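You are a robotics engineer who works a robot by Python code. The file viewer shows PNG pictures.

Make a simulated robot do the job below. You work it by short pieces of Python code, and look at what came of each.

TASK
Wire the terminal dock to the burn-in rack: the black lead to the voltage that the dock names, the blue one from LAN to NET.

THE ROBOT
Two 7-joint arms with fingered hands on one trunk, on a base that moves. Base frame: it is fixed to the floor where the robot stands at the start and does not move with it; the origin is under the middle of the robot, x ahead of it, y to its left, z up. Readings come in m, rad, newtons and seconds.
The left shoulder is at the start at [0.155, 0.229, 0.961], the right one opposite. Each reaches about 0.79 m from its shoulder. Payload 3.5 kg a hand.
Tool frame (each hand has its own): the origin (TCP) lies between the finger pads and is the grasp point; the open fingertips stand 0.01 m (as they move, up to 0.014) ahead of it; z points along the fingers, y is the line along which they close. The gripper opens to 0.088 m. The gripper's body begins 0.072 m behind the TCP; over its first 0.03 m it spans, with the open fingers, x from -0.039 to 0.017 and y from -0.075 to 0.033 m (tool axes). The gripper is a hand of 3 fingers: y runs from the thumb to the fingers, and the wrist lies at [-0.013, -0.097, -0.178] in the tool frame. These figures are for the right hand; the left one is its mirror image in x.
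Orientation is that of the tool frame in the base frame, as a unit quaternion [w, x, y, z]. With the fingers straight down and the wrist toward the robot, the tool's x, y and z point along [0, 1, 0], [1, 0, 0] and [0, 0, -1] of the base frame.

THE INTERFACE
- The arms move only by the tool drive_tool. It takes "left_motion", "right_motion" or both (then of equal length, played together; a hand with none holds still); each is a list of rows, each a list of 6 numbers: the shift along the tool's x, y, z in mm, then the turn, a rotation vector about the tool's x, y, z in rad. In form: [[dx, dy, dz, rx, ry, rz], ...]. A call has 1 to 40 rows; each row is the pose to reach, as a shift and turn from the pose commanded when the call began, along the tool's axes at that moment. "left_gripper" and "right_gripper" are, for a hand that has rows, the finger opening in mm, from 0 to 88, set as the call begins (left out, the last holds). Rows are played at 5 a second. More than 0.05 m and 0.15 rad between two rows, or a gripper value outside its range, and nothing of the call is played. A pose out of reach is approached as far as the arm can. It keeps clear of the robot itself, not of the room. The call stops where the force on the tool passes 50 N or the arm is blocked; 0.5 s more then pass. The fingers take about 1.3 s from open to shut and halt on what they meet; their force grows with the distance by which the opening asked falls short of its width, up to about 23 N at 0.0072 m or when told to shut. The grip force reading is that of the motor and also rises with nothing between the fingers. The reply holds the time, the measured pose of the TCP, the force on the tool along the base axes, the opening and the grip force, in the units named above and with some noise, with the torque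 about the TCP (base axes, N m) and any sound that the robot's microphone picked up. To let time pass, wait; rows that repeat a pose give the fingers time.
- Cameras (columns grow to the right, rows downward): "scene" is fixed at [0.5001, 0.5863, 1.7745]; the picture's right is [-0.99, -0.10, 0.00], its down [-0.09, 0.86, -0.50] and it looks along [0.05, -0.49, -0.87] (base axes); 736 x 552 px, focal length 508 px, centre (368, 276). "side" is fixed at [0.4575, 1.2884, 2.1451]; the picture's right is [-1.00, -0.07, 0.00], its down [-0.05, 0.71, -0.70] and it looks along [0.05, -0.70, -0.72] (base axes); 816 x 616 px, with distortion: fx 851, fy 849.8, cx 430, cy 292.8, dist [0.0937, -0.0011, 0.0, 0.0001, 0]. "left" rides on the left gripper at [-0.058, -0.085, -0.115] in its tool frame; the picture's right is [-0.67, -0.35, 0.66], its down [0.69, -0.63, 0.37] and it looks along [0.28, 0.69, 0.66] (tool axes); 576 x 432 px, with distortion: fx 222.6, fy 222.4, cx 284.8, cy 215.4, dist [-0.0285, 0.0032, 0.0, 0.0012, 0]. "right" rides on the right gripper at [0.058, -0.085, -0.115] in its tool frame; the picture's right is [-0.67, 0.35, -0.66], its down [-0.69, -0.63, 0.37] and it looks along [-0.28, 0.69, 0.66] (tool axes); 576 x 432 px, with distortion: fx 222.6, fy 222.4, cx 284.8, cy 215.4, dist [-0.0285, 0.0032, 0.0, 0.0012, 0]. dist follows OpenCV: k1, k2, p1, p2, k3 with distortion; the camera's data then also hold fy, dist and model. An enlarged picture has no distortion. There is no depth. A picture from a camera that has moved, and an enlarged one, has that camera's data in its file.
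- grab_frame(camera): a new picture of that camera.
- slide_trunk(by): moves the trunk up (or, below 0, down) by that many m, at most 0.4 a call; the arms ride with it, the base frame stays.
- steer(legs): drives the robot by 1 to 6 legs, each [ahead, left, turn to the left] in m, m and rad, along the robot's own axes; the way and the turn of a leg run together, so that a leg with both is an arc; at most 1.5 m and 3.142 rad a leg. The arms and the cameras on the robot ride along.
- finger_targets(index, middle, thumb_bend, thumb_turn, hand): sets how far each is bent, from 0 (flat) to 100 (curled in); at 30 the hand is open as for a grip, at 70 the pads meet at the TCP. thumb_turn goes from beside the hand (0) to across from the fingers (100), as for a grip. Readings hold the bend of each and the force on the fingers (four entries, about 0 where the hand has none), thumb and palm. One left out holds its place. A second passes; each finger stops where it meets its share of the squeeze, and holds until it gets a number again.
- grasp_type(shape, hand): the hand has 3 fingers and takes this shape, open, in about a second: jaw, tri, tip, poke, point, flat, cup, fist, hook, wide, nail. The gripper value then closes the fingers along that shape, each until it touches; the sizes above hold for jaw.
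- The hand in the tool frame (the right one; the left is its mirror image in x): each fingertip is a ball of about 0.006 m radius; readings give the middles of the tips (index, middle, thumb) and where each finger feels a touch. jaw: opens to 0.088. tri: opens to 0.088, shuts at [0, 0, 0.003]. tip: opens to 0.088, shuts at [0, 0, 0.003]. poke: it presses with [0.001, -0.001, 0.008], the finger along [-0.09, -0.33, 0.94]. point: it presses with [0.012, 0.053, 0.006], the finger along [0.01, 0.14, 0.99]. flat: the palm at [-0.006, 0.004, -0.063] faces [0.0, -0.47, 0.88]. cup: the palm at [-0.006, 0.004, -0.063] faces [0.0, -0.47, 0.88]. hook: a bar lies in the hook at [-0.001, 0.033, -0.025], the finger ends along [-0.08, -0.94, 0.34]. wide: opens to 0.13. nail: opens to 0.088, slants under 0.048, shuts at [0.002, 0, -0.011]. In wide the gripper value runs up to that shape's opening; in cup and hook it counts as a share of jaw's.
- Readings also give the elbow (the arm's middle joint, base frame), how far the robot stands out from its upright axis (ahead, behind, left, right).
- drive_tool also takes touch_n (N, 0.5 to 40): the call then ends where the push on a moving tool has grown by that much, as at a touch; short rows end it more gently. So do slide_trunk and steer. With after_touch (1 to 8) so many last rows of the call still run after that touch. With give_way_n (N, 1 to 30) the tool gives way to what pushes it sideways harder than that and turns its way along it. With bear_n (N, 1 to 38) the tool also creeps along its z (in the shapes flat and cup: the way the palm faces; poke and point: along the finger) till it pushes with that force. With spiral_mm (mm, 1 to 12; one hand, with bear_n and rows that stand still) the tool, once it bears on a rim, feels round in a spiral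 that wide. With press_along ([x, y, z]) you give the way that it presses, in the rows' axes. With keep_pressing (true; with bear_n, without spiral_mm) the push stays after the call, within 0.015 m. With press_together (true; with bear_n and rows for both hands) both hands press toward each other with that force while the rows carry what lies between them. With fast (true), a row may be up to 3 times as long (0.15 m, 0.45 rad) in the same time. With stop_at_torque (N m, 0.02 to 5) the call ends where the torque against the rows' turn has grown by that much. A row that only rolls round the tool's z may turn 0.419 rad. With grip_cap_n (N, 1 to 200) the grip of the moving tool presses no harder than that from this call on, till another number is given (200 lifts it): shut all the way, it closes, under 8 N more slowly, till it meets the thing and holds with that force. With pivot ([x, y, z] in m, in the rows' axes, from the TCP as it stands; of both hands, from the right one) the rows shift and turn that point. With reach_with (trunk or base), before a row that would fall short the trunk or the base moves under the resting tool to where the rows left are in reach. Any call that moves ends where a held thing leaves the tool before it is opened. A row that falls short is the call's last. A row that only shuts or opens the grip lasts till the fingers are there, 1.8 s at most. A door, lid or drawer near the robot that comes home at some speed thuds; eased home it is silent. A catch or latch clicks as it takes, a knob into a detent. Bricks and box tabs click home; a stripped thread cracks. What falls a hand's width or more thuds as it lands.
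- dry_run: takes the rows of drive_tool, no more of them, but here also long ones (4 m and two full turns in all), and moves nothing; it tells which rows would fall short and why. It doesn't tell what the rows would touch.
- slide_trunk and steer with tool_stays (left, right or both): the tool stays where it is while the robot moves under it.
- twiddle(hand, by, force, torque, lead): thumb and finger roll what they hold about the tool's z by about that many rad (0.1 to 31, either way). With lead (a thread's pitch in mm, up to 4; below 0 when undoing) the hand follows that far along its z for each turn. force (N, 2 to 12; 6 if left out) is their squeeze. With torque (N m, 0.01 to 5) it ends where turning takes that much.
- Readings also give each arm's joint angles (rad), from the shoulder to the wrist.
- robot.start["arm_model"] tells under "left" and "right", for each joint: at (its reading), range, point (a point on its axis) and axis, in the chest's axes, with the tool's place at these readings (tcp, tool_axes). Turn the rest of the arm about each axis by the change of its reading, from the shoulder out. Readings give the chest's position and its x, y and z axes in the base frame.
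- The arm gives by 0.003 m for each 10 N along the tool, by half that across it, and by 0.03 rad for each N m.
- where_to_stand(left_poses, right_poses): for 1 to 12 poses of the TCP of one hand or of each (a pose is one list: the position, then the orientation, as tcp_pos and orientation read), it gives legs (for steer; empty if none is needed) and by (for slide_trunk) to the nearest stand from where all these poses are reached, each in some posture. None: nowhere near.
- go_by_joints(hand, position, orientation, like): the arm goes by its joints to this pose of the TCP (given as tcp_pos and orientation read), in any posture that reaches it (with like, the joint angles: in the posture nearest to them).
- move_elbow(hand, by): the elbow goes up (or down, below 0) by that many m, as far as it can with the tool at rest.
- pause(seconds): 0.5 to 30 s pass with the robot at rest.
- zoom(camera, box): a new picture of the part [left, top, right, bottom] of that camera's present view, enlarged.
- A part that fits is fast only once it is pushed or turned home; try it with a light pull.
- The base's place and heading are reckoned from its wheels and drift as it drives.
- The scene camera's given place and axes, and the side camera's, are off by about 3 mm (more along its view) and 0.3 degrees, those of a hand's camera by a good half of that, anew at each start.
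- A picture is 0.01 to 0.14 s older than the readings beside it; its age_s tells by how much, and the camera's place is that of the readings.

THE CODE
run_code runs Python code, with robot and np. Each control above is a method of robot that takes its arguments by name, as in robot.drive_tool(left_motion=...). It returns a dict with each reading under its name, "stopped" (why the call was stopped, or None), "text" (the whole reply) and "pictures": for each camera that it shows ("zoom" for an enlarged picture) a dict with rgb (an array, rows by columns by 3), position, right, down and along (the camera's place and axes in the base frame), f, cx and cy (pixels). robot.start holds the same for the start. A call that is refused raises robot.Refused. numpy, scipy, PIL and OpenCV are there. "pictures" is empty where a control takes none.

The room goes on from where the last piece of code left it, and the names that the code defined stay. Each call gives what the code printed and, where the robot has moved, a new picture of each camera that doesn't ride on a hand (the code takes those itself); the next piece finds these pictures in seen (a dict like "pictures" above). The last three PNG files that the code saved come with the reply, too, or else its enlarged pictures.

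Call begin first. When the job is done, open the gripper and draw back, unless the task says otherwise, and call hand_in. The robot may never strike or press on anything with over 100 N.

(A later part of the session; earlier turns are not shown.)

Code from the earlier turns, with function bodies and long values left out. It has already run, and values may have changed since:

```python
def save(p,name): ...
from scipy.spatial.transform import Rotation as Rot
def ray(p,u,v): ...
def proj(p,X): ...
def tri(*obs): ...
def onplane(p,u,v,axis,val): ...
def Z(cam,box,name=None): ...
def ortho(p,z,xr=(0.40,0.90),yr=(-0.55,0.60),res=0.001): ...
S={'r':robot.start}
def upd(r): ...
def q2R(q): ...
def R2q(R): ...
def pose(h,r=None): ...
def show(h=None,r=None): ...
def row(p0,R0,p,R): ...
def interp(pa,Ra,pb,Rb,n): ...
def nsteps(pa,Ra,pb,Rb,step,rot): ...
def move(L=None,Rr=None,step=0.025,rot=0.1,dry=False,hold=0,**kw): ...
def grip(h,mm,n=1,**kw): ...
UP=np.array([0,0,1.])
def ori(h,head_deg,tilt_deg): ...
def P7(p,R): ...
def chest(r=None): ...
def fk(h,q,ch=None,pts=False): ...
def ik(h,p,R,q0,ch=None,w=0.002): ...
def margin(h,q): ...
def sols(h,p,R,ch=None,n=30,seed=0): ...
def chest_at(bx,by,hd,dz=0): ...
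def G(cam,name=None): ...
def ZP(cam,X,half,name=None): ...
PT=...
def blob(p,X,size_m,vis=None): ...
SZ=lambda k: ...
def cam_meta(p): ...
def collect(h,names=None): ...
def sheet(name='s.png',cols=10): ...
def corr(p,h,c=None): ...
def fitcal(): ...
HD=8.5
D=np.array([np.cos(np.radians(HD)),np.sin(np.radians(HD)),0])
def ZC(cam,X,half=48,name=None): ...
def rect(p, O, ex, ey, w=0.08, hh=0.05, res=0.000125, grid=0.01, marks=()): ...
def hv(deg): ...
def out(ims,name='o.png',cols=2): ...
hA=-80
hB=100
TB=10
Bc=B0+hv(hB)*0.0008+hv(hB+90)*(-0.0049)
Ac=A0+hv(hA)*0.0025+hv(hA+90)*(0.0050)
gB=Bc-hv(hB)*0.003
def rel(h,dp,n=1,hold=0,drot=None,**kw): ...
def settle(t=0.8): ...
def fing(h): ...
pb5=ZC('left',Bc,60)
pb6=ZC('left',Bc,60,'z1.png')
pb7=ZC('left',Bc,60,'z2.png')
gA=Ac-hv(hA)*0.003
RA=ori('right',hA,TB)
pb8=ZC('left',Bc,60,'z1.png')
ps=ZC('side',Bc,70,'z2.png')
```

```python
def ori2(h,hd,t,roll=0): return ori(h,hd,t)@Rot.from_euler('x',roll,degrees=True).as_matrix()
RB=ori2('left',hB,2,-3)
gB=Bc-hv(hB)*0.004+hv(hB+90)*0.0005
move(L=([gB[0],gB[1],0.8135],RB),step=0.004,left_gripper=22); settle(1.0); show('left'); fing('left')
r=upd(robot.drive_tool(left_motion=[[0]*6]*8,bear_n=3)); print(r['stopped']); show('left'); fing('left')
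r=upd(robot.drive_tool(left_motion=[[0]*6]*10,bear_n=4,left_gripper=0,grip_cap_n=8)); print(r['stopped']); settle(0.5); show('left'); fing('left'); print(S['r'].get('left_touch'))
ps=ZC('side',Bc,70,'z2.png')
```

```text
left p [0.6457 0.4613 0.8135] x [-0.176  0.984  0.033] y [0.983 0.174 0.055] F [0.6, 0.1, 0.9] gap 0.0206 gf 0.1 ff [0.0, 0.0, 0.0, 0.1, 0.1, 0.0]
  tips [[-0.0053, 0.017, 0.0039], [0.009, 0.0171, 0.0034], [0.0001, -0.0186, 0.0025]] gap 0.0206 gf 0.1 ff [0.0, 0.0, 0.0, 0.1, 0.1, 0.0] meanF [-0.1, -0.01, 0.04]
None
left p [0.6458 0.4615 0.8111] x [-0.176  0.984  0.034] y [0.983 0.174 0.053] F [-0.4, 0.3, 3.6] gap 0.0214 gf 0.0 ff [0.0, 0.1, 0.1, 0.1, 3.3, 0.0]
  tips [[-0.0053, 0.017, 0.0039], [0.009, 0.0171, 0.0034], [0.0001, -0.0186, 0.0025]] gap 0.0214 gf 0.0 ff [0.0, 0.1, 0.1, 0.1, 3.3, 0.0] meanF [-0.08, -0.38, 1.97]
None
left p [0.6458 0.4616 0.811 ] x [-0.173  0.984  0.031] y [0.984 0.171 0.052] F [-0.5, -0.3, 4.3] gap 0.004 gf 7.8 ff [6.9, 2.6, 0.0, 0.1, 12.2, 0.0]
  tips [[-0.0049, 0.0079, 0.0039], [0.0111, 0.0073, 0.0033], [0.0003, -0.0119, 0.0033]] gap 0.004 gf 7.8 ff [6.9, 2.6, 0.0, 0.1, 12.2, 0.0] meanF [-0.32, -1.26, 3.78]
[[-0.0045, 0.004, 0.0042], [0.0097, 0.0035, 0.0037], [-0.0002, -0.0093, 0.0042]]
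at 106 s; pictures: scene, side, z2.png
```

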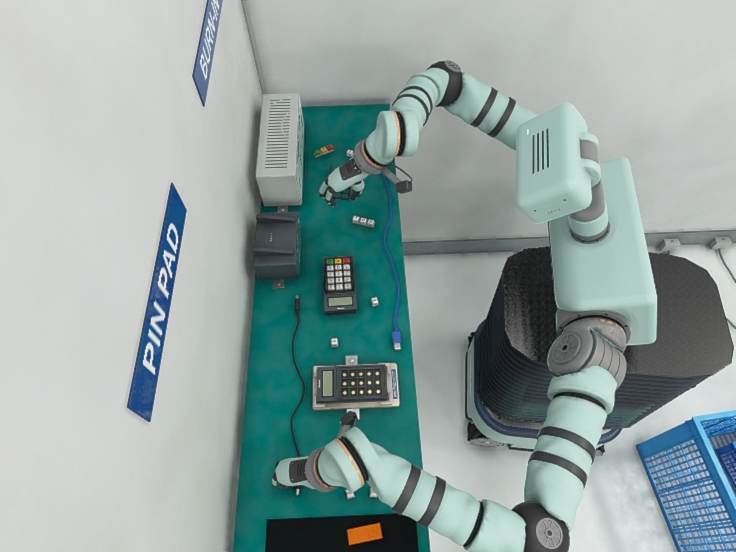

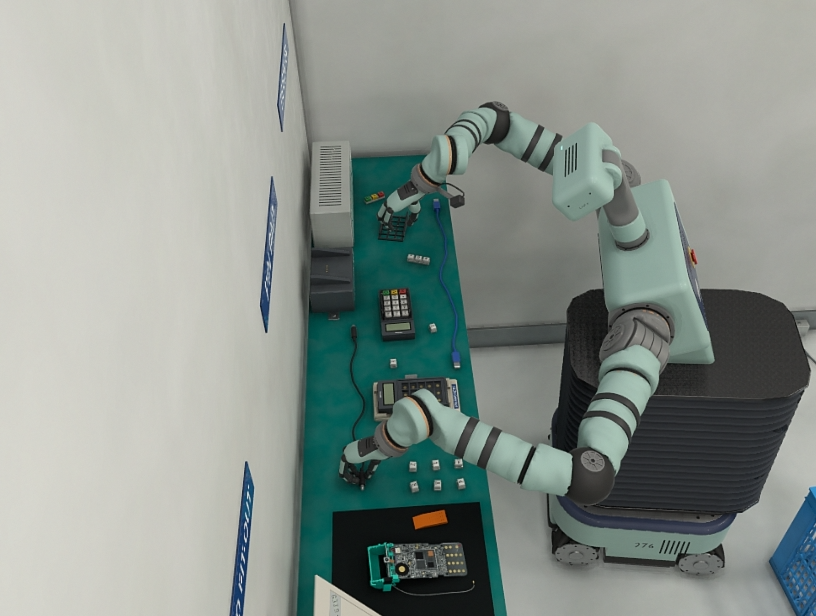

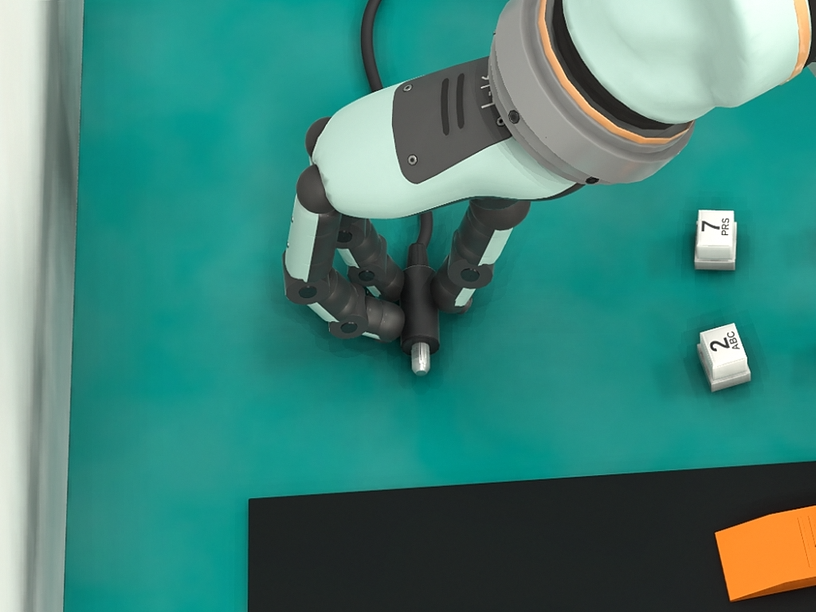

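```python
rel('left',[0,0,0.015],5)
for i in range(4):
    settle(1.5); fing('left'); print('    touch',S['r'].get('left_touch'))
show('left')
ps=ZC('side',Bc+UP*0.015,70,'z2.png')
```

```text
tips [[-0.0049, 0.0079, 0.0039], [0.0111, 0.0073, 0.0033], [0.0003, -0.0119, 0.0033]] gap 0.004 gf 7.8 ff [6.4, 2.5, 0.1, 0.0, 9.0, 0.1] meanF [-0.17, -0.17, -0.45]
    touch [[-0.0044, 0.0037, 0.0043], [0.0098, 0.0043, 0.0038], [-0.0007, -0.0084, 0.004]]
  tips [[-0.0049, 0.0079, 0.0039], [0.0111, 0.0073, 0.0033], [0.0003, -0.0119, 0.0033]] gap 0.004 gf 8.2 ff [6.4, 2.6, 0.0, 0.1, 9.1, 0.1] meanF [-0.09, 0.22, -0.18]
    touch [[-0.0055, 0.0042, 0.0038], [0.0096, 0.0041, 0.0043], [0.0002, -0.0078, 0.0041]]
  tips [[-0.0049, 0.0079, 0.0039], [0.0111, 0.0073, 0.0033], [0.0003, -0.0119, 0.0033]] gap 0.004 gf 8.1 ff [6.4, 2.5, 0.0, 0.0, 9.0, 0.0] meanF [-0.11, 0.19, -0.01]
    touch [[-0.004, 0.0037, 0.0037], [0.0105, 0.0039, 0.0039], [0.0002, -0.0084, 0.005]]
  tips [[-0.0049, 0.0079, 0.0039], [0.0111, 0.0073, 0.0033], [0.0003, -0.0119, 0.0033]] gap 0.004 gf 8.2 ff [6.3, 2.5, 0.0, 0.1, 8.9, 0.0] meanF [-0.15, 0.02, -0.16]
    touch [[-0.0057, 0.0038, 0.0043], [0.0096, 0.0038, 0.0038], [0.0005, -0.0083, 0.0038]]
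left p [0.6456 0.4617 0.824 ] x [-0.173  0.984  0.034] y [0.984 0.171 0.053] F [-0.2, -0.3, -1.2] gap 0.004 gf 8.2 ff [6.3, 2.5, 0.0, 0.1, 8.9, 0.0]
at 113 s; pictures: scene, side, z2.png
```

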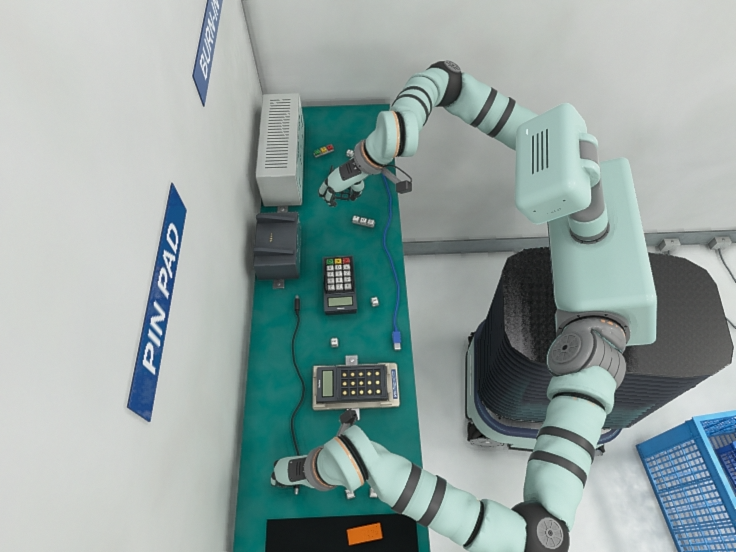

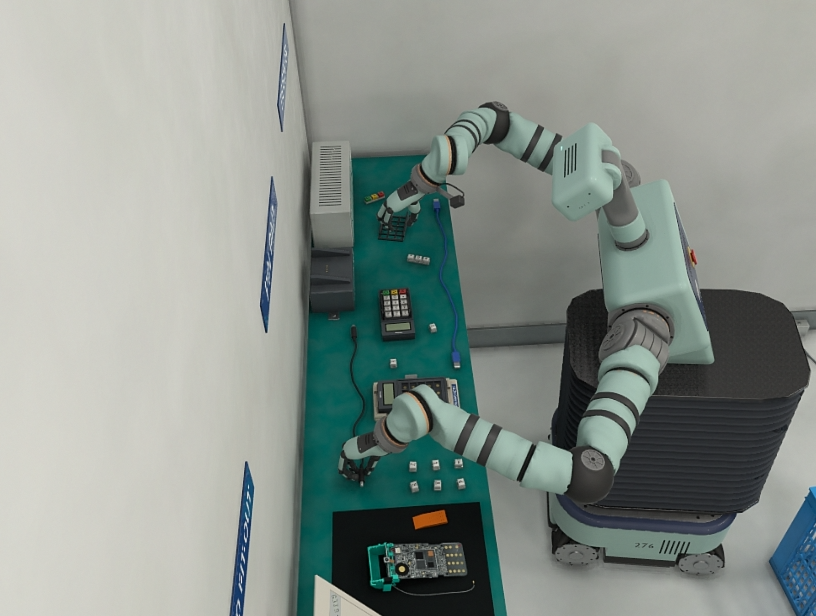

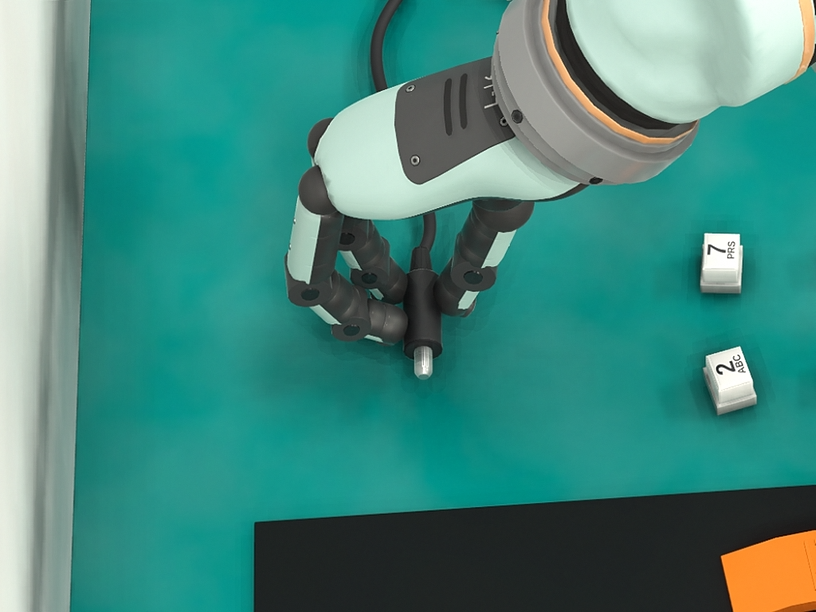

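```python
RA=ori2('right',hA,2,-3)
gA=Ac-hv(hA)*0.004
move(Rr=([gA[0]-0.01,gA[1],0.90],RA),dry=True)
move(Rr=([gA[0]-0.01,gA[1],0.90],RA),step=0.02,right_gripper=22); settle(1.0); show()
pa3=ZC('right',Ac,48)
move(Rr=([gA[0],gA[1],0.845],RA),step=0.01); settle(1.2); show('right'); print(S['r']['right_joint angles'],S['r']['right_elbow'])
pa4=ZC('right',Ac,48)
out([rect(p_,Ac,hv(hA),hv(hA+90)) for p_ in (pa3,pa4)])
fing('left')
```

```text
every row is in reach
right fingertips at the last pose, as now bent (base frame): [[0.715, 0.13, 0.898], [0.717, 0.116, 0.899], [0.675, 0.118, 0.898]]
left p [0.6456 0.4613 0.8245] x [-0.173  0.984  0.034] y [0.984 0.171 0.053] F [1.3, -0.1, -0.3] gap 0.0037 gf 8.1 ff [5.9, 2.3, 0.0, 0.1, 8.3, 0.0]
right p [0.696  0.122  0.8994] x [-0.179  0.983 -0.041] y [0.982 0.181 0.05 ] F [-0.4, 0.0, 0.0] gap 0.0229 gf 0.0 ff [0.0, 0.0, 0.0, 0.0, 0.0, 0.0]
right p [0.7049 0.1227 0.8492] x [-0.17   0.985 -0.034] y [0.984 0.171 0.05 ] F [0.1, -0.5, 0.2] gap 0.0229 gf 0.1 ff [0.0, 0.0, 0.0, 0.0, 0.1, 0.1]
[2.121, 0.265, -1.143, 0.934, 1.445, -1.618, 1.443] [0.4503, -0.1484, 0.9769]
  tips [[-0.0059, 0.0073, 0.0037], [0.0094, 0.0084, 0.0027], [0.0003, -0.0119, 0.0033]] gap 0.0037 gf 8.0 ff [5.9, 2.3, 0.0, 0.0, 8.3, 0.1] meanF [-0.13, 0.04, -0.09]
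at 120 s; pictures: scene, side, o.png
```

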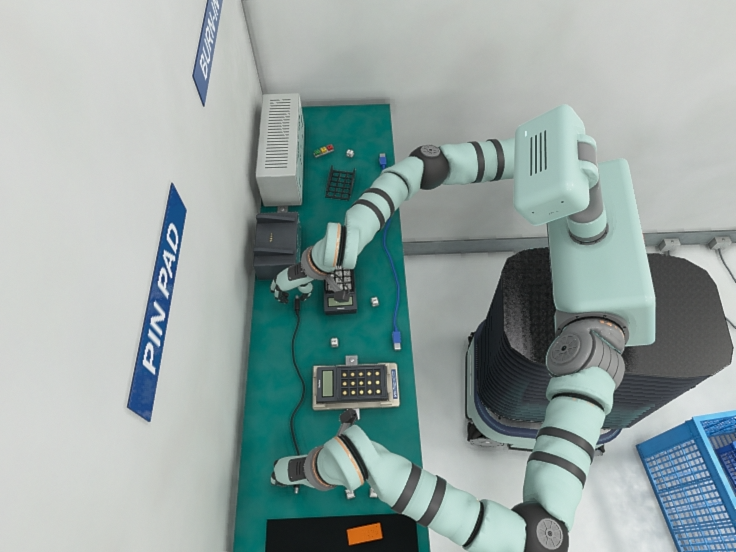

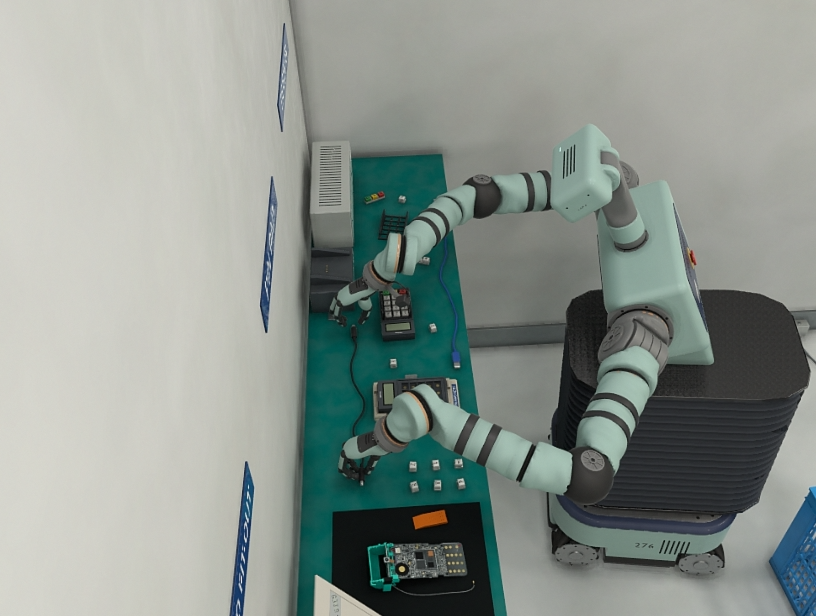

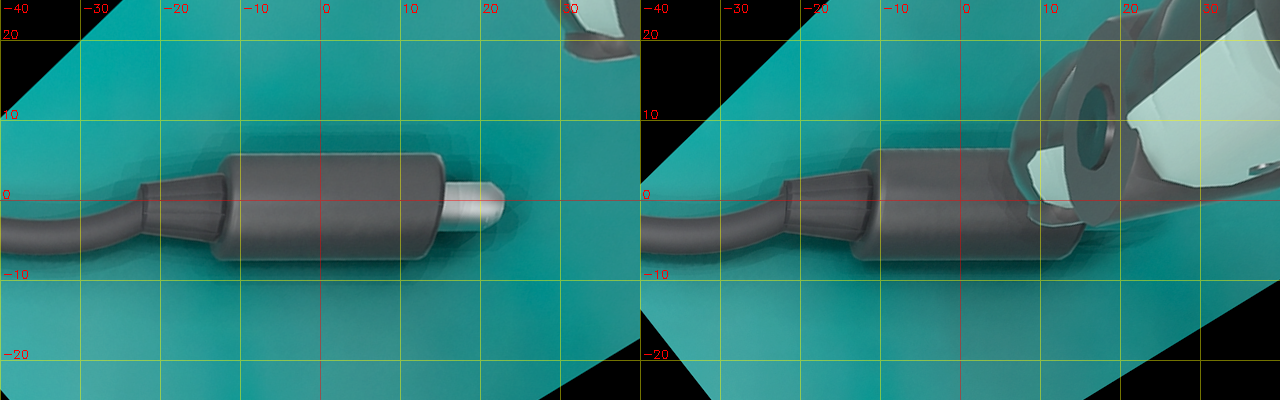

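```python
Ac=Ac+hv(hA)*0.0007+hv(hA+90)*(-0.0006)
gA=Ac-hv(hA)*0.004
move(Rr=([gA[0],gA[1],0.822],RA),step=0.005); settle(1.0); show('right')
move(Rr=([gA[0],gA[1],0.815],RA),step=0.003); settle(1.0); show('right'); print(gA)
pa5=ZC('right',Ac,48)
out([rect(pa5,Ac,hv(hA),hv(hA+90))],cols=1)
```

```text
right p [0.705  0.1205 0.8193] x [-0.171  0.985 -0.033] y [0.983 0.173 0.057] F [0.8, -0.2, 0.5] gap 0.0229 gf 0.0 ff [0.1, 0.0, 0.0, 0.1, 0.1, 0.1]
right p [0.7045 0.1207 0.8154] x [-0.171  0.985 -0.034] y [0.984 0.173 0.047] F [0.3, 0.2, -0.5] gap 0.0229 gf 0.1 ff [0.0, 0.0, 0.0, 0.0, 0.1, 0.0]
[0.7049 0.1216 0.8065]
at 124 s; pictures: scene, side, o.png
```

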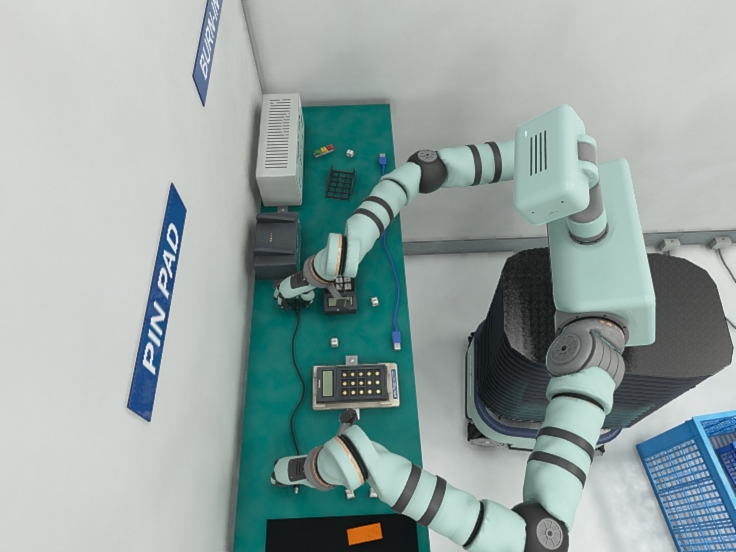

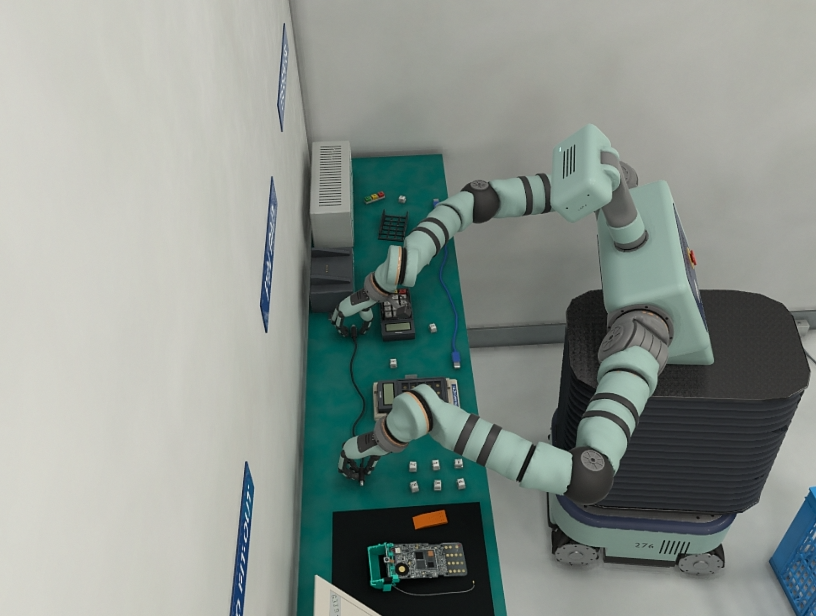

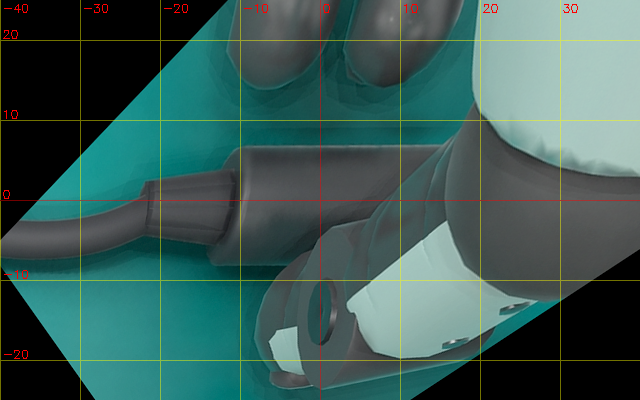

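```python
rel('right',-hv(hA)*0.0016+UP*-0.002,2,hold=1); settle(0.8); show('right')
r=upd(robot.drive_tool(right_motion=[[0]*6]*8,bear_n=3)); print(r['stopped']); show('right'); fing('right')
r=upd(robot.drive_tool(right_motion=[[0]*6]*10,bear_n=4,right_gripper=0,grip_cap_n=8)); print(r['stopped']); settle(0.5); show('right'); fing('right'); print(S['r'].get('right_touch'))
gripA=pose('right')
rel('right',[0,0,0.015],5)
for i in range(2):
    settle(1.0); fing('right'); print('    touch',S['r'].get('right_touch'))
show()
pa6=ZC('right',Ac+UP*0.015,48,'z1.png')
```

```text
right p [0.7048 0.1231 0.8125] x [-0.168  0.985 -0.035] y [0.984 0.17  0.048] F [0.8, 0.2, -0.4] gap 0.0229 gf 0.2 ff [0.1, 0.1, 0.1, 0.0, 0.0, 0.0]
None
right p [0.705  0.1233 0.8115] x [-0.171  0.985 -0.037] y [0.984 0.173 0.046] F [0.7, -0.4, 3.3] gap 0.0217 gf 0.0 ff [0.1, 0.0, 0.0, 0.0, 3.1, 0.0]
  tips [[0.0049, 0.0168, 0.0025], [-0.0097, 0.0176, 0.0024], [-0.0002, -0.0162, 0.0029]] gap 0.0217 gf 0.0 ff [0.1, 0.0, 0.0, 0.0, 3.1, 0.0] meanF [0.01, 0.01, 2.3]
None
right p [0.7049 0.1234 0.8113] x [-0.17   0.985 -0.037] y [0.984 0.171 0.046] F [-1.7, -1.7, 3.6] gap 0.0077 gf 7.9 ff [3.9, 2.5, 0.0, 0.1, 9.5, 0.0]
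  tips [[0.0048, 0.008, 0.0029], [-0.0088, 0.0079, 0.0029], [-0.0004, -0.0105, 0.003]] gap 0.0077 gf 7.9 ff [3.9, 2.5, 0.0, 0.1, 9.5, 0.0] meanF [-2.03, -0.72, 4.14]
[[0.0051, 0.0046, 0.0047], [-0.0095, 0.0047, 0.0041], [0.0009, -0.0098, 0.0057]]
  tips [[0.0048, 0.008, 0.0029], [-0.0088, 0.0079, 0.0029], [0.0, -0.0111, 0.0022]] gap 0.0076 gf 7.8 ff [3.9, 2.5, 0.0, 0.0, 6.3, 0.0] meanF [-0.05, 0.15, -0.39]
    touch [[0.0047, 0.005, 0.0037], [-0.0094, 0.0042, 0.004], [-0.0002, -0.0075, 0.0036]]
  tips [[0.0048, 0.008, 0.0029], [-0.0088, 0.0079, 0.0029], [0.0, -0.0111, 0.0022]] gap 0.0076 gf 8.3 ff [3.9, 2.6, 0.1, 0.0, 6.3, 0.0] meanF [0.14, 0.39, -0.35]
    touch [[0.0058, 0.0043, 0.0041], [-0.009, 0.0046, 0.0036], [0.0005, -0.0071, 0.0042]]
left p [0.6456 0.4613 0.8246] x [-0.173  0.984  0.034] y [0.984 0.171 0.053] F [0.4, 0.7, -0.4] gap 0.003 gf 8.0 ff [6.1, 2.4, 0.1, 0.1, 8.4, 0.0]
right p [0.7052 0.1244 0.8256] x [-0.169  0.985 -0.038] y [0.984 0.171 0.048] F [-0.7, -0.6, -0.5] gap 0.0076 gf 8.3 ff [3.9, 2.6, 0.1, 0.0, 6.3, 0.0]
at 135 s; pictures: scene, side, z1.png
```

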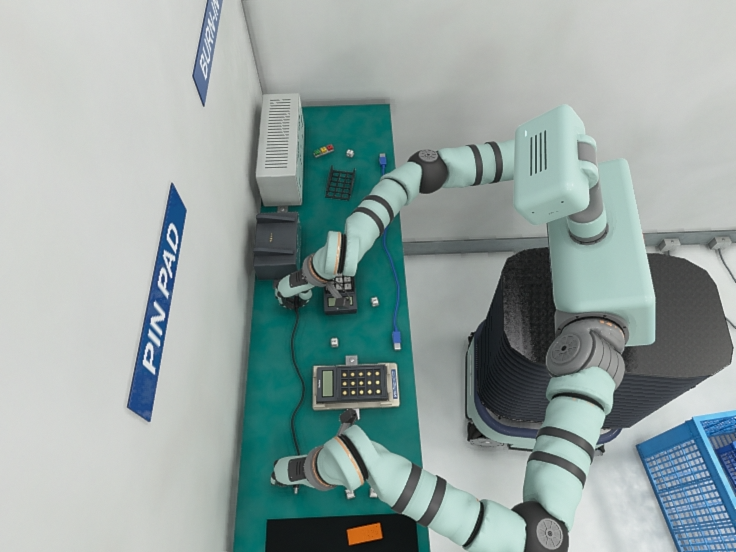

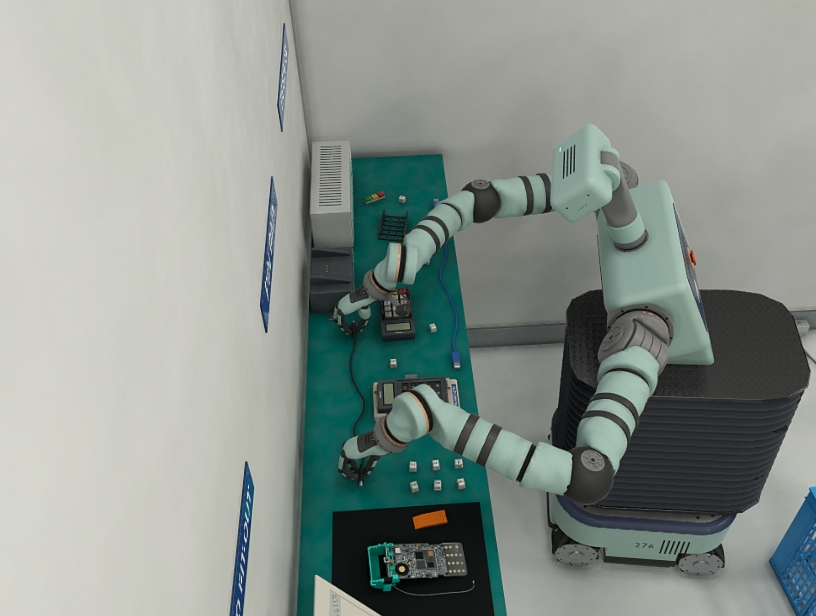

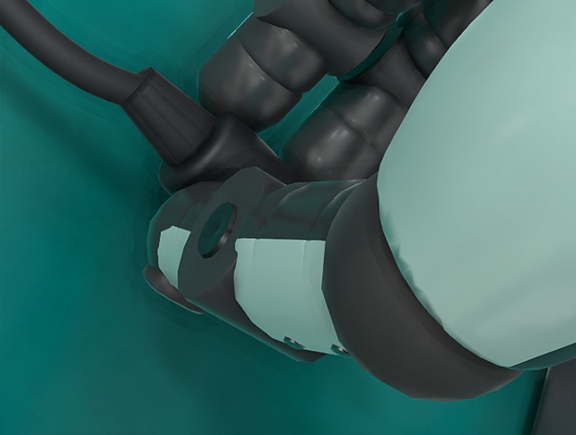

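```python
pl,Rl=pose('left'); pr,Rr_=pose('right')
move(L=(pl+np.array([0,-0.02,0.06]),Rl),Rr=(pr+np.array([-0.005,0,0.06]),Rr_),step=0.008)
show()
move(L=([0.635,0.36,0.97],ori2('left',75,2,-3)),Rr=([0.675,0.06,0.97],ori2('right',-55,2,-3)),dry=True)
move(L=([0.635,0.36,0.97],ori2('left',75,2,-3)),Rr=([0.675,0.06,0.97],ori2('right',-55,2,-3)),step=0.012,rot=0.05)
settle(0.8); show(); fing('left'); fing('right')
```

```text
left p [0.6457 0.4427 0.8826] x [-0.173  0.984  0.034] y [0.984 0.171 0.053] F [0.3, 0.2, 0.8] gap 0.0031 gf 7.7 ff [6.8, 1.9, 0.1, 0.1, 8.6, 0.0]
right p [0.7002 0.1225 0.8839] x [-0.169  0.985 -0.038] y [0.984 0.171 0.048] F [0.9, 0.4, 0.0] gap 0.0074 gf 8.0 ff [3.8, 2.5, 0.1, 0.0, 6.2, 0.0]
every row is in reach
left fingertips at the last pose, as now bent (base frame): [[0.641, 0.353, 0.968], [0.645, 0.366, 0.969], [0.624, 0.362, 0.968]]
right fingertips at the last pose, as now bent (base frame): [[0.678, 0.069, 0.967], [0.686, 0.057, 0.968], [0.665, 0.053, 0.967]]
left p [0.6335 0.3601 0.9711] x [0.252 0.967 0.033] y [ 0.966 -0.253  0.056] F [0.6, 0.4, -1.0] gap 0.0031 gf 7.6 ff [5.8, 1.6, 0.0, 0.0, 7.6, 0.0]
right p [0.672  0.0595 0.9696] x [-0.577  0.816 -0.031] y [0.814 0.578 0.054] F [-0.3, 0.1, 0.2] gap 0.0066 gf 7.9 ff [4.2, 2.5, 0.1, 0.1, 6.6, 0.1]
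  tips [[-0.0043, 0.007, 0.0041], [0.0086, 0.0077, 0.0041], [-0.0007, -0.0106, 0.0031]] gap 0.0031 gf 7.6 ff [5.8, 1.6, 0.0, 0.0, 7.6, 0.0] meanF [0.13, -0.23, -0.26]
  tips [[0.0048, 0.008, 0.0029], [-0.0086, 0.0072, 0.0024], [0.0, -0.0111, 0.0022]] gap 0.0066 gf 7.9 ff [4.2, 2.5, 0.1, 0.1, 6.6, 0.1] meanF [-0.12, 0.08, -0.17]
at 140 s; pictures: scene, side
```

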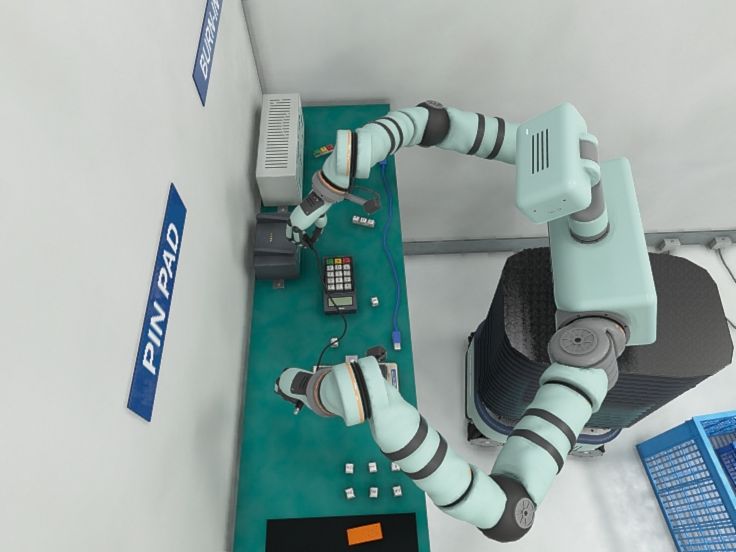

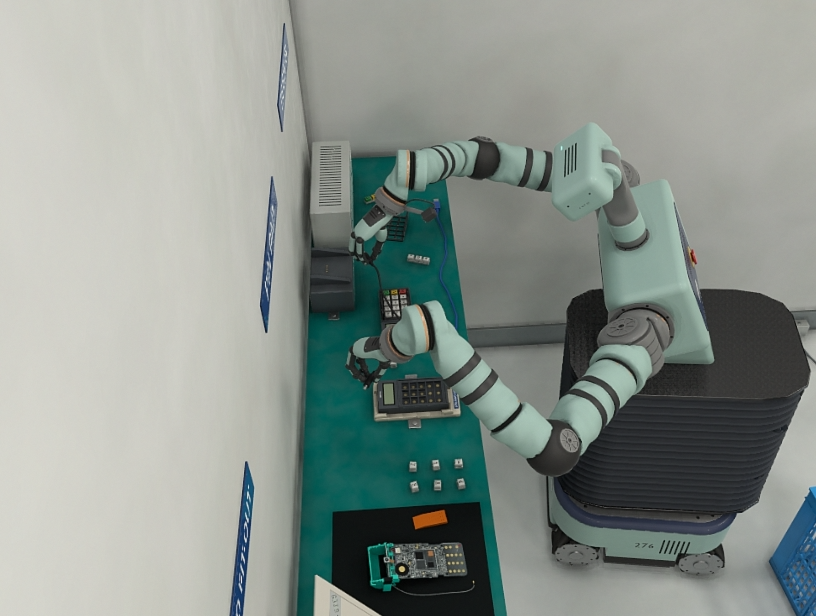

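```python
RL=ori2('left',HD,2,-3); RR=ori2('right',HD,2,-3)
tl=PT['d9']-D*0.055; tl[2]=0.95; tr=PT['r9']-D*0.055; tr[2]=0.95
move(L=(tl,RL),Rr=(tr,RR),step=0.012,rot=0.05,dry=True)
move(L=(tl,RL),Rr=(tr,RR),step=0.012,rot=0.05)
settle(1.0); show(); fing('left'); fing('right')
print(S['r']['left_joint angles'],S['r']['left_elbow'],S['r']['right_joint angles'],S['r']['right_elbow'])
gl=G('left','l.png'); gr=G('right','r.png')
move(L=(PT['d9']-D*0.015+UP*0.004,RL),Rr=(PT['r9']-D*0.015+UP*0.004,RR),dry=True)
```

```text
right hand would fall short: row 29 (row 29: the arm is stretched; short by 0.006 m and 0.017 rad; no clear posture reaches the last pose from here; it does with the base 0.1 m ahead and 0.0 to the left; it does with the tool turned by [0.07, -0.524, -0.035] rad about the base axes; with reach_with the robot looks for a place from which the rows are in reach)
left fingertips at the last pose, as now bent (base frame): [[0.658, 0.008, 0.946], [0.671, 0.009, 0.947], [0.659, 0.026, 0.946]]
right fingertips at the last pose, as now bent (base frame): [[0.693, -0.218, 0.948], [0.706, -0.216, 0.948], [0.701, -0.236, 0.948]]
left p [0.6621 0.0149 0.9498] x [0.989 0.143 0.039] y [ 0.141 -0.989  0.049] F [-0.4, 0.9, 1.2] gap 0.0036 gf 7.7 ff [5.6, 1.5, 0.0, 0.0, 6.8, 0.0]
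right p [ 0.7014 -0.2219  0.951 ] x [-0.992 -0.125 -0.035] y [-0.127  0.991  0.054] F [-0.2, 1.4, -0.1] gap 0.0067 gf 8.3 ff [3.8, 2.4, 0.0, 0.0, 6.2, 0.1]
  tips [[-0.0053, 0.0072, 0.004], [0.0086, 0.0077, 0.0041], [-0.0011, -0.0111, 0.0026]] gap 0.0036 gf 7.7 ff [5.6, 1.5, 0.0, 0.0, 6.8, 0.0] meanF [-0.01, -0.03, -0.1]
  tips [[0.0048, 0.008, 0.0029], [-0.0086, 0.008, 0.0037], [0.0, -0.0111, 0.0022]] gap 0.0067 gf 8.3 ff [3.8, 2.4, 0.0, 0.0, 6.2, 0.1] meanF [0.17, 0.16, -0.27]
[1.936, 0.616, -0.564, 1.107, 2.203, -1.95, 0.105] [0.4595, 0.2716, 0.9642] [2.175, 0.707, -0.562, 0.183, 2.602, -2.578, -0.466] [0.4428, -0.2786, 1.0407]
right hand would fall short: row 2, 3, 4, 5 (row 2: the arm is stretched; short by 0.012 m and 0.0 rad; no clear posture reaches the last pose from here; it does with the base 0.1 m ahead and 0.0 to the left; it does with the tool turned by [0.07, -0.524, -0.035] rad about the base axes; with reach_with the robot looks for a place from which the rows are in reach)
left fingertips at the last pose, as now bent (base frame): [[0.695, 0.015, 0.837], [0.709, 0.017, 0.839], [0.696, 0.034, 0.837]]
right fingertips at the last pose, as now bent (base frame): [[0.727, -0.21, 0.837], [0.741, -0.208, 0.837], [0.735, -0.229, 0.838]]
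at 148 s; pictures: scene, side, l.png, r.png
```

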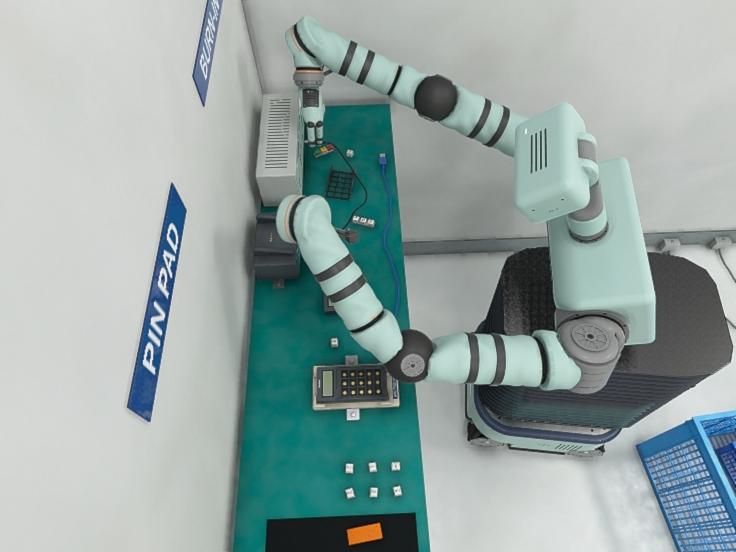

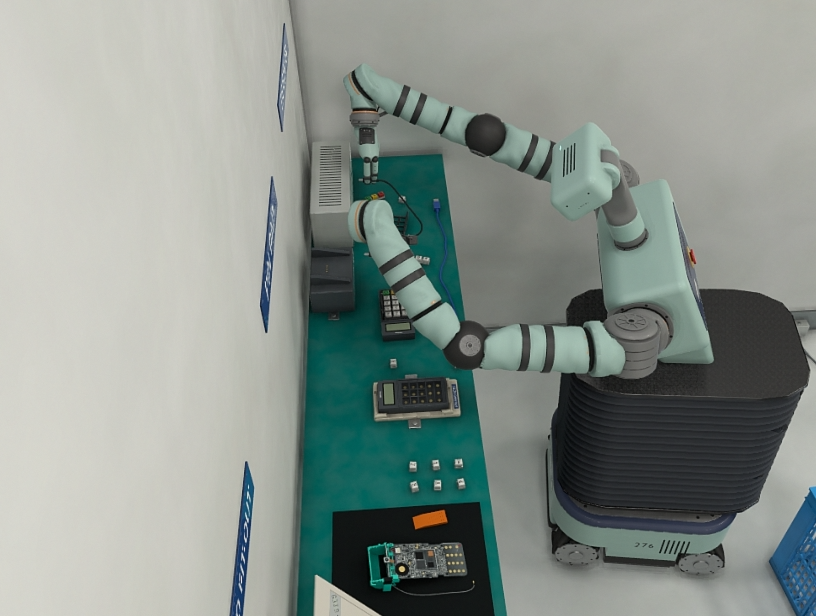

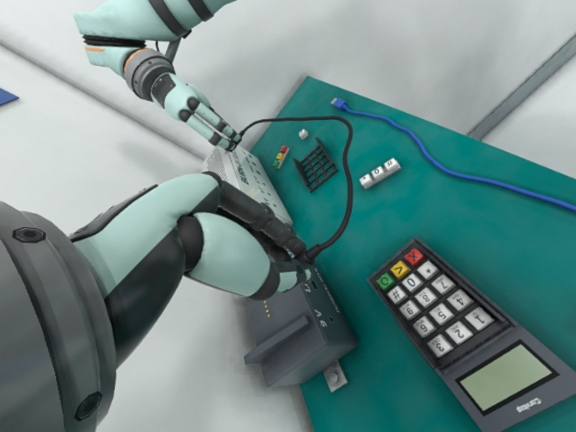

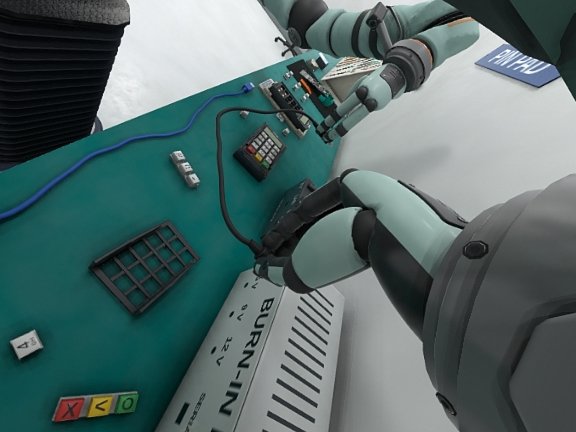

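```python
pl,_=pose('left'); pr,_=pose('right')
move(L=(tl+np.array([-0.10,0,0]),RL),Rr=(tr+np.array([-0.10,0,0]),RR),step=0.012,rot=0.05)
r=upd(robot.steer(legs=[[0.09,-0.02,0.0]])); print(r['stopped'],r['robot x, y, heading'])
settle(1.0); show(); fing('left'); fing('right')
print(S['r']['left_joint angles'],S['r']['left_elbow'],S['r']['right_joint angles'],S['r']['right_elbow'])
move(L=(PT['d9']-D*0.015+UP*0.004,RL),Rr=(PT['r9']-D*0.015+UP*0.004,RR),dry=True)
for h,k,R_ in(('left','d9',RL),('right','r9',RR)):
    q,e=ik(h,PT[k]-D*0.015+UP*0.004,R_,np.array(S['r'][h+'_joint angles'])); print(q,e,fk(h,q,None,True)[2][3])
```

```text
None [0.089, -0.0217, 0.002]
left p [ 0.65   -0.0017  0.95  ] x [0.988 0.152 0.031] y [ 0.151 -0.987  0.046] F [-0.7, 0.7, -0.1] gap 0.0036 gf 7.9 ff [5.3, 1.7, 0.1, 0.0, 6.7, 0.0]
right p [ 0.684  -0.2422  0.949 ] x [-0.988 -0.149 -0.04 ] y [-0.15   0.988  0.047] F [0.3, -0.3, -0.4] gap 0.0077 gf 7.9 ff [3.4, 2.3, 0.0, 0.0, 5.8, 0.0]
  tips [[-0.0053, 0.0072, 0.004], [0.0086, 0.0077, 0.0041], [-0.0008, -0.0111, 0.0029]] gap 0.0036 gf 7.9 ff [5.3, 1.7, 0.1, 0.0, 6.7, 0.0] meanF [0.11, -0.03, -0.18]
  tips [[0.0057, 0.0067, 0.0032], [-0.0089, 0.0079, 0.0033], [0.0, -0.0111, 0.0022]] gap 0.0077 gf 7.9 ff [3.4, 2.3, 0.0, 0.0, 5.8, 0.0] meanF [0.0, -0.08, -0.21]
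[1.829, 0.789, -0.572, 1.653, 2.267, -1.878, 0.449] [0.5371, 0.3074, 0.949] [1.693, 1.115, -0.454, 1.358, 2.864, -2.314, -0.035] [0.4925, -0.4419, 0.9559]
every row is in reach
left fingertips at the last pose, as now bent (base frame): [[0.698, 0.015, 0.838], [0.712, 0.016, 0.839], [0.7, 0.033, 0.838]]
right fingertips at the last pose, as now bent (base frame): [[0.731, -0.214, 0.838], [0.745, -0.211, 0.838], [0.739, -0.231, 0.838]]
[ 1.5575  0.7323 -0.5307  1.5818  2.0607 -1.7824  0.1493] 1.3635362861715987e-05 [0.5278 0.3162 0.8704]
[ 1.5349  0.8963 -0.4007  1.2049  2.5342 -2.2169 -0.2949] 1.4805879758882495e-05 [ 0.5119 -0.4022  0.8885]
at 154 s; pictures: scene, side
```

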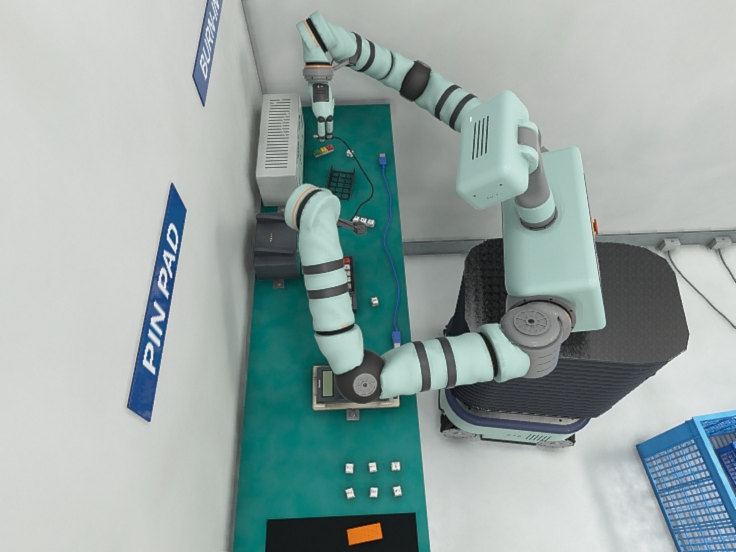

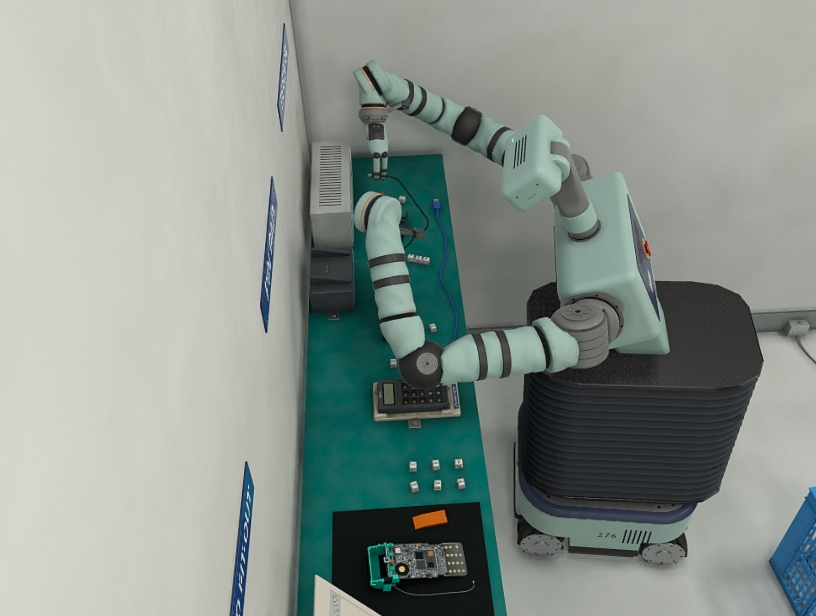

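```python
r=upd(robot.slide_trunk(by=0.07,tool_stays='both')); print(r['stopped'],r['chest position'],r['chest axes'])
print(S['r']['left_joint angles'],S['r']['left_elbow'],S['r']['right_joint angles'],S['r']['right_elbow'])
r=upd(robot.move_elbow(hand='left',by=0.06)); print(r['stopped'])
settle(0.8); show(); fing('left'); fing('right')
print(S['r']['left_joint angles'],S['r']['left_elbow'],S['r']['right_joint angles'],S['r']['right_elbow'])
for h,k,R_ in(('left','d9',RL),('right','r9',RR)):
    q,e=ik(h,PT[k]-D*0.015+UP*0.004,R_,np.array(S['r'][h+'_joint angles'])); print(q,e,fk(h,q,None,True)[2][3])
```

```text
None [0.1562, -0.0215, 1.028] [[0.9531, 0.0022, -0.3027], [-0.0021, 1.0, 0.0007], [0.3027, 0.0, 0.9531]]
[1.517, 0.686, -0.583, 1.609, 2.073, -1.768, 0.246] [0.4978, 0.3068, 0.9803] [1.403, 0.951, -0.398, 1.286, 2.634, -2.244, -0.239] [0.4615, -0.4235, 0.9876]
None
left p [ 0.6503 -0.0016  0.9505] x [0.988 0.152 0.031] y [ 0.151 -0.987  0.046] F [-0.1, -0.2, -0.4] gap 0.0033 gf 4.8 ff [3.7, 1.1, 0.1, 0.0, 4.6, 0.0]
right p [ 0.6834 -0.2421  0.9495] x [-0.988 -0.149 -0.04 ] y [-0.15   0.988  0.047] F [-0.3, 0.1, -0.1] gap 0.0073 gf 7.9 ff [3.6, 2.2, 0.1, 0.1, 5.8, 0.2]
  tips [[-0.005, 0.0061, 0.0043], [0.0086, 0.0077, 0.0041], [-0.0001, -0.0112, 0.0036]] gap 0.0033 gf 4.8 ff [3.7, 1.1, 0.1, 0.0, 4.6, 0.0] meanF [0.06, -0.27, -0.03]
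  tips [[0.0057, 0.0067, 0.0032], [-0.0089, 0.0079, 0.0033], [0.0, -0.0111, 0.0022]] gap 0.0073 gf 7.9 ff [3.6, 2.2, 0.1, 0.1, 5.8, 0.2] meanF [0.04, 0.27, -0.28]
[1.674, 0.855, -0.895, 1.616, 2.159, -1.449, 0.096] [0.4908, 0.3333, 1.0352] [1.398, 0.946, -0.396, 1.281, 2.627, -2.243, -0.246] [0.4619, -0.4264, 0.9892]
[ 1.4713  0.7588 -0.8957  1.3971  2.0453 -1.3483 -0.2339] 1.3965472962736158e-05 [0.487  0.326  0.9707]
[ 1.3729  0.7086 -0.4078  0.9298  2.3058 -2.1124 -0.6138] 2.468806089162175e-05 [ 0.4819 -0.3686  0.9496]
at 158 s; pictures: scene, side
```

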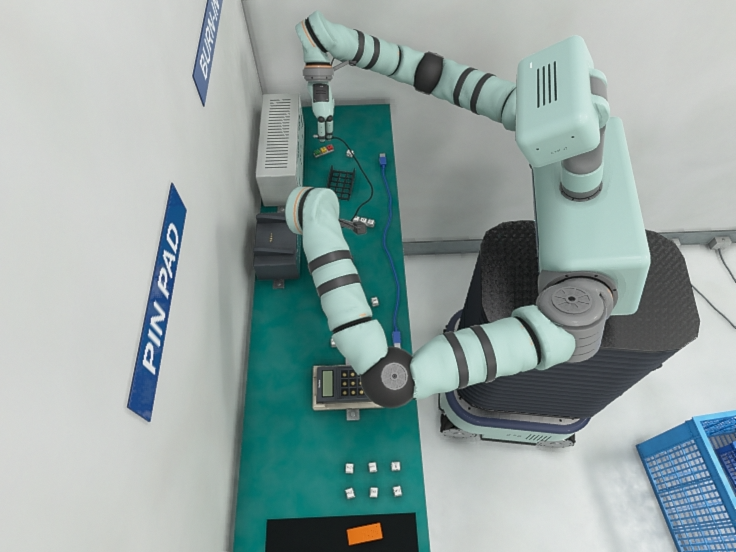

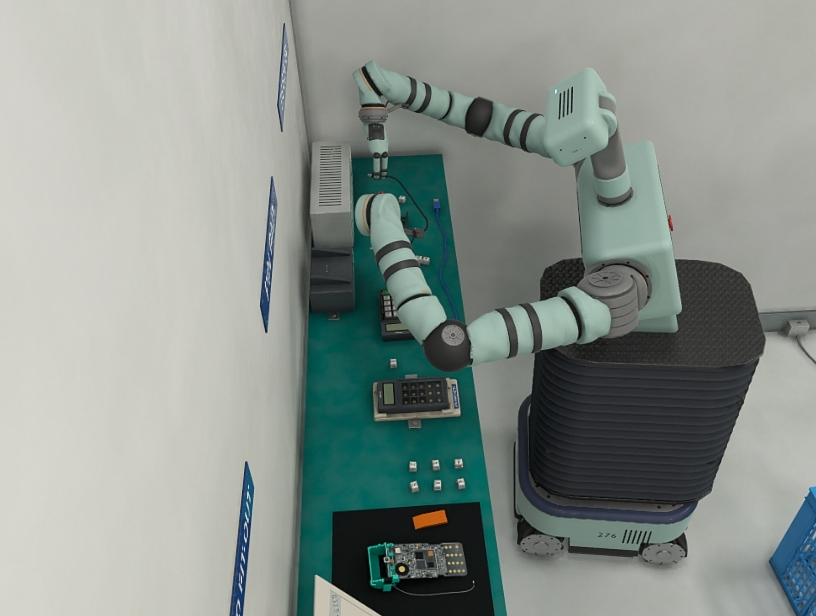

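```python
def touches(h,n=4):
    T=[]
    for i in range(n):
        r=settle(0.5); t=r.get(h+'_touch')
        if t is not None and len(t)==3 and all(x is not None for x in t): T.append(t)
    return np.mean(T,0) if T else None
print(touches('left'),touches('right')); fing('left'); fing('right')
def inhand_views(h):
    o='right' if h=='left' else 'left'
    p,R=pose(h); sx=1 if h=='left' else -1
    O=p+R@np.array([0,-0.002,0.0045]); ax=R[:,0]*sx
    a=ZC(h,O,48); b=ZC(o,O,48)
    return O,ax,R,a,b
ims=[]
for h in('left','right'):
    O,ax,R,a,b=inhand_views(h)
    ims+= [rect(a,O,ax,np.cross(-R[:,2],ax)),rect(b,O,ax,-R[:,2])]
    print(h,(a['position']-O)@R,(b['position']-O)@R)
out(ims)
```

```text
[[-0.0052  0.003   0.006 ]
 [ 0.0092  0.0042  0.0048]
 [-0.0001 -0.007   0.0052]] [[ 0.0055  0.0042  0.0046]
 [-0.0088  0.0041  0.0043]
 [ 0.0003 -0.0071  0.0045]]
  tips [[-0.005, 0.0061, 0.0043], [0.0086, 0.0077, 0.0041], [-0.0001, -0.0112, 0.0036]] gap 0.0033 gf 5.1 ff [3.7, 1.1, 0.0, 0.0, 4.5, 0.1] meanF [0.23, -0.1, -0.19]
  tips [[0.0057, 0.0067, 0.0032], [-0.0089, 0.0079, 0.0033], [0.0, -0.0111, 0.0022]] gap 0.0073 gf 8.4 ff [3.5, 2.3, 0.0, 0.1, 5.9, 0.0] meanF [-0.19, -0.12, -0.3]
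left [-0.0572 -0.0801 -0.1188] [-0.0611  0.3416 -0.0989]
right [ 0.0558 -0.0847 -0.1209] [ 0.0535  0.337  -0.1004]
at 162 s; pictures: scene, side, o.png
```

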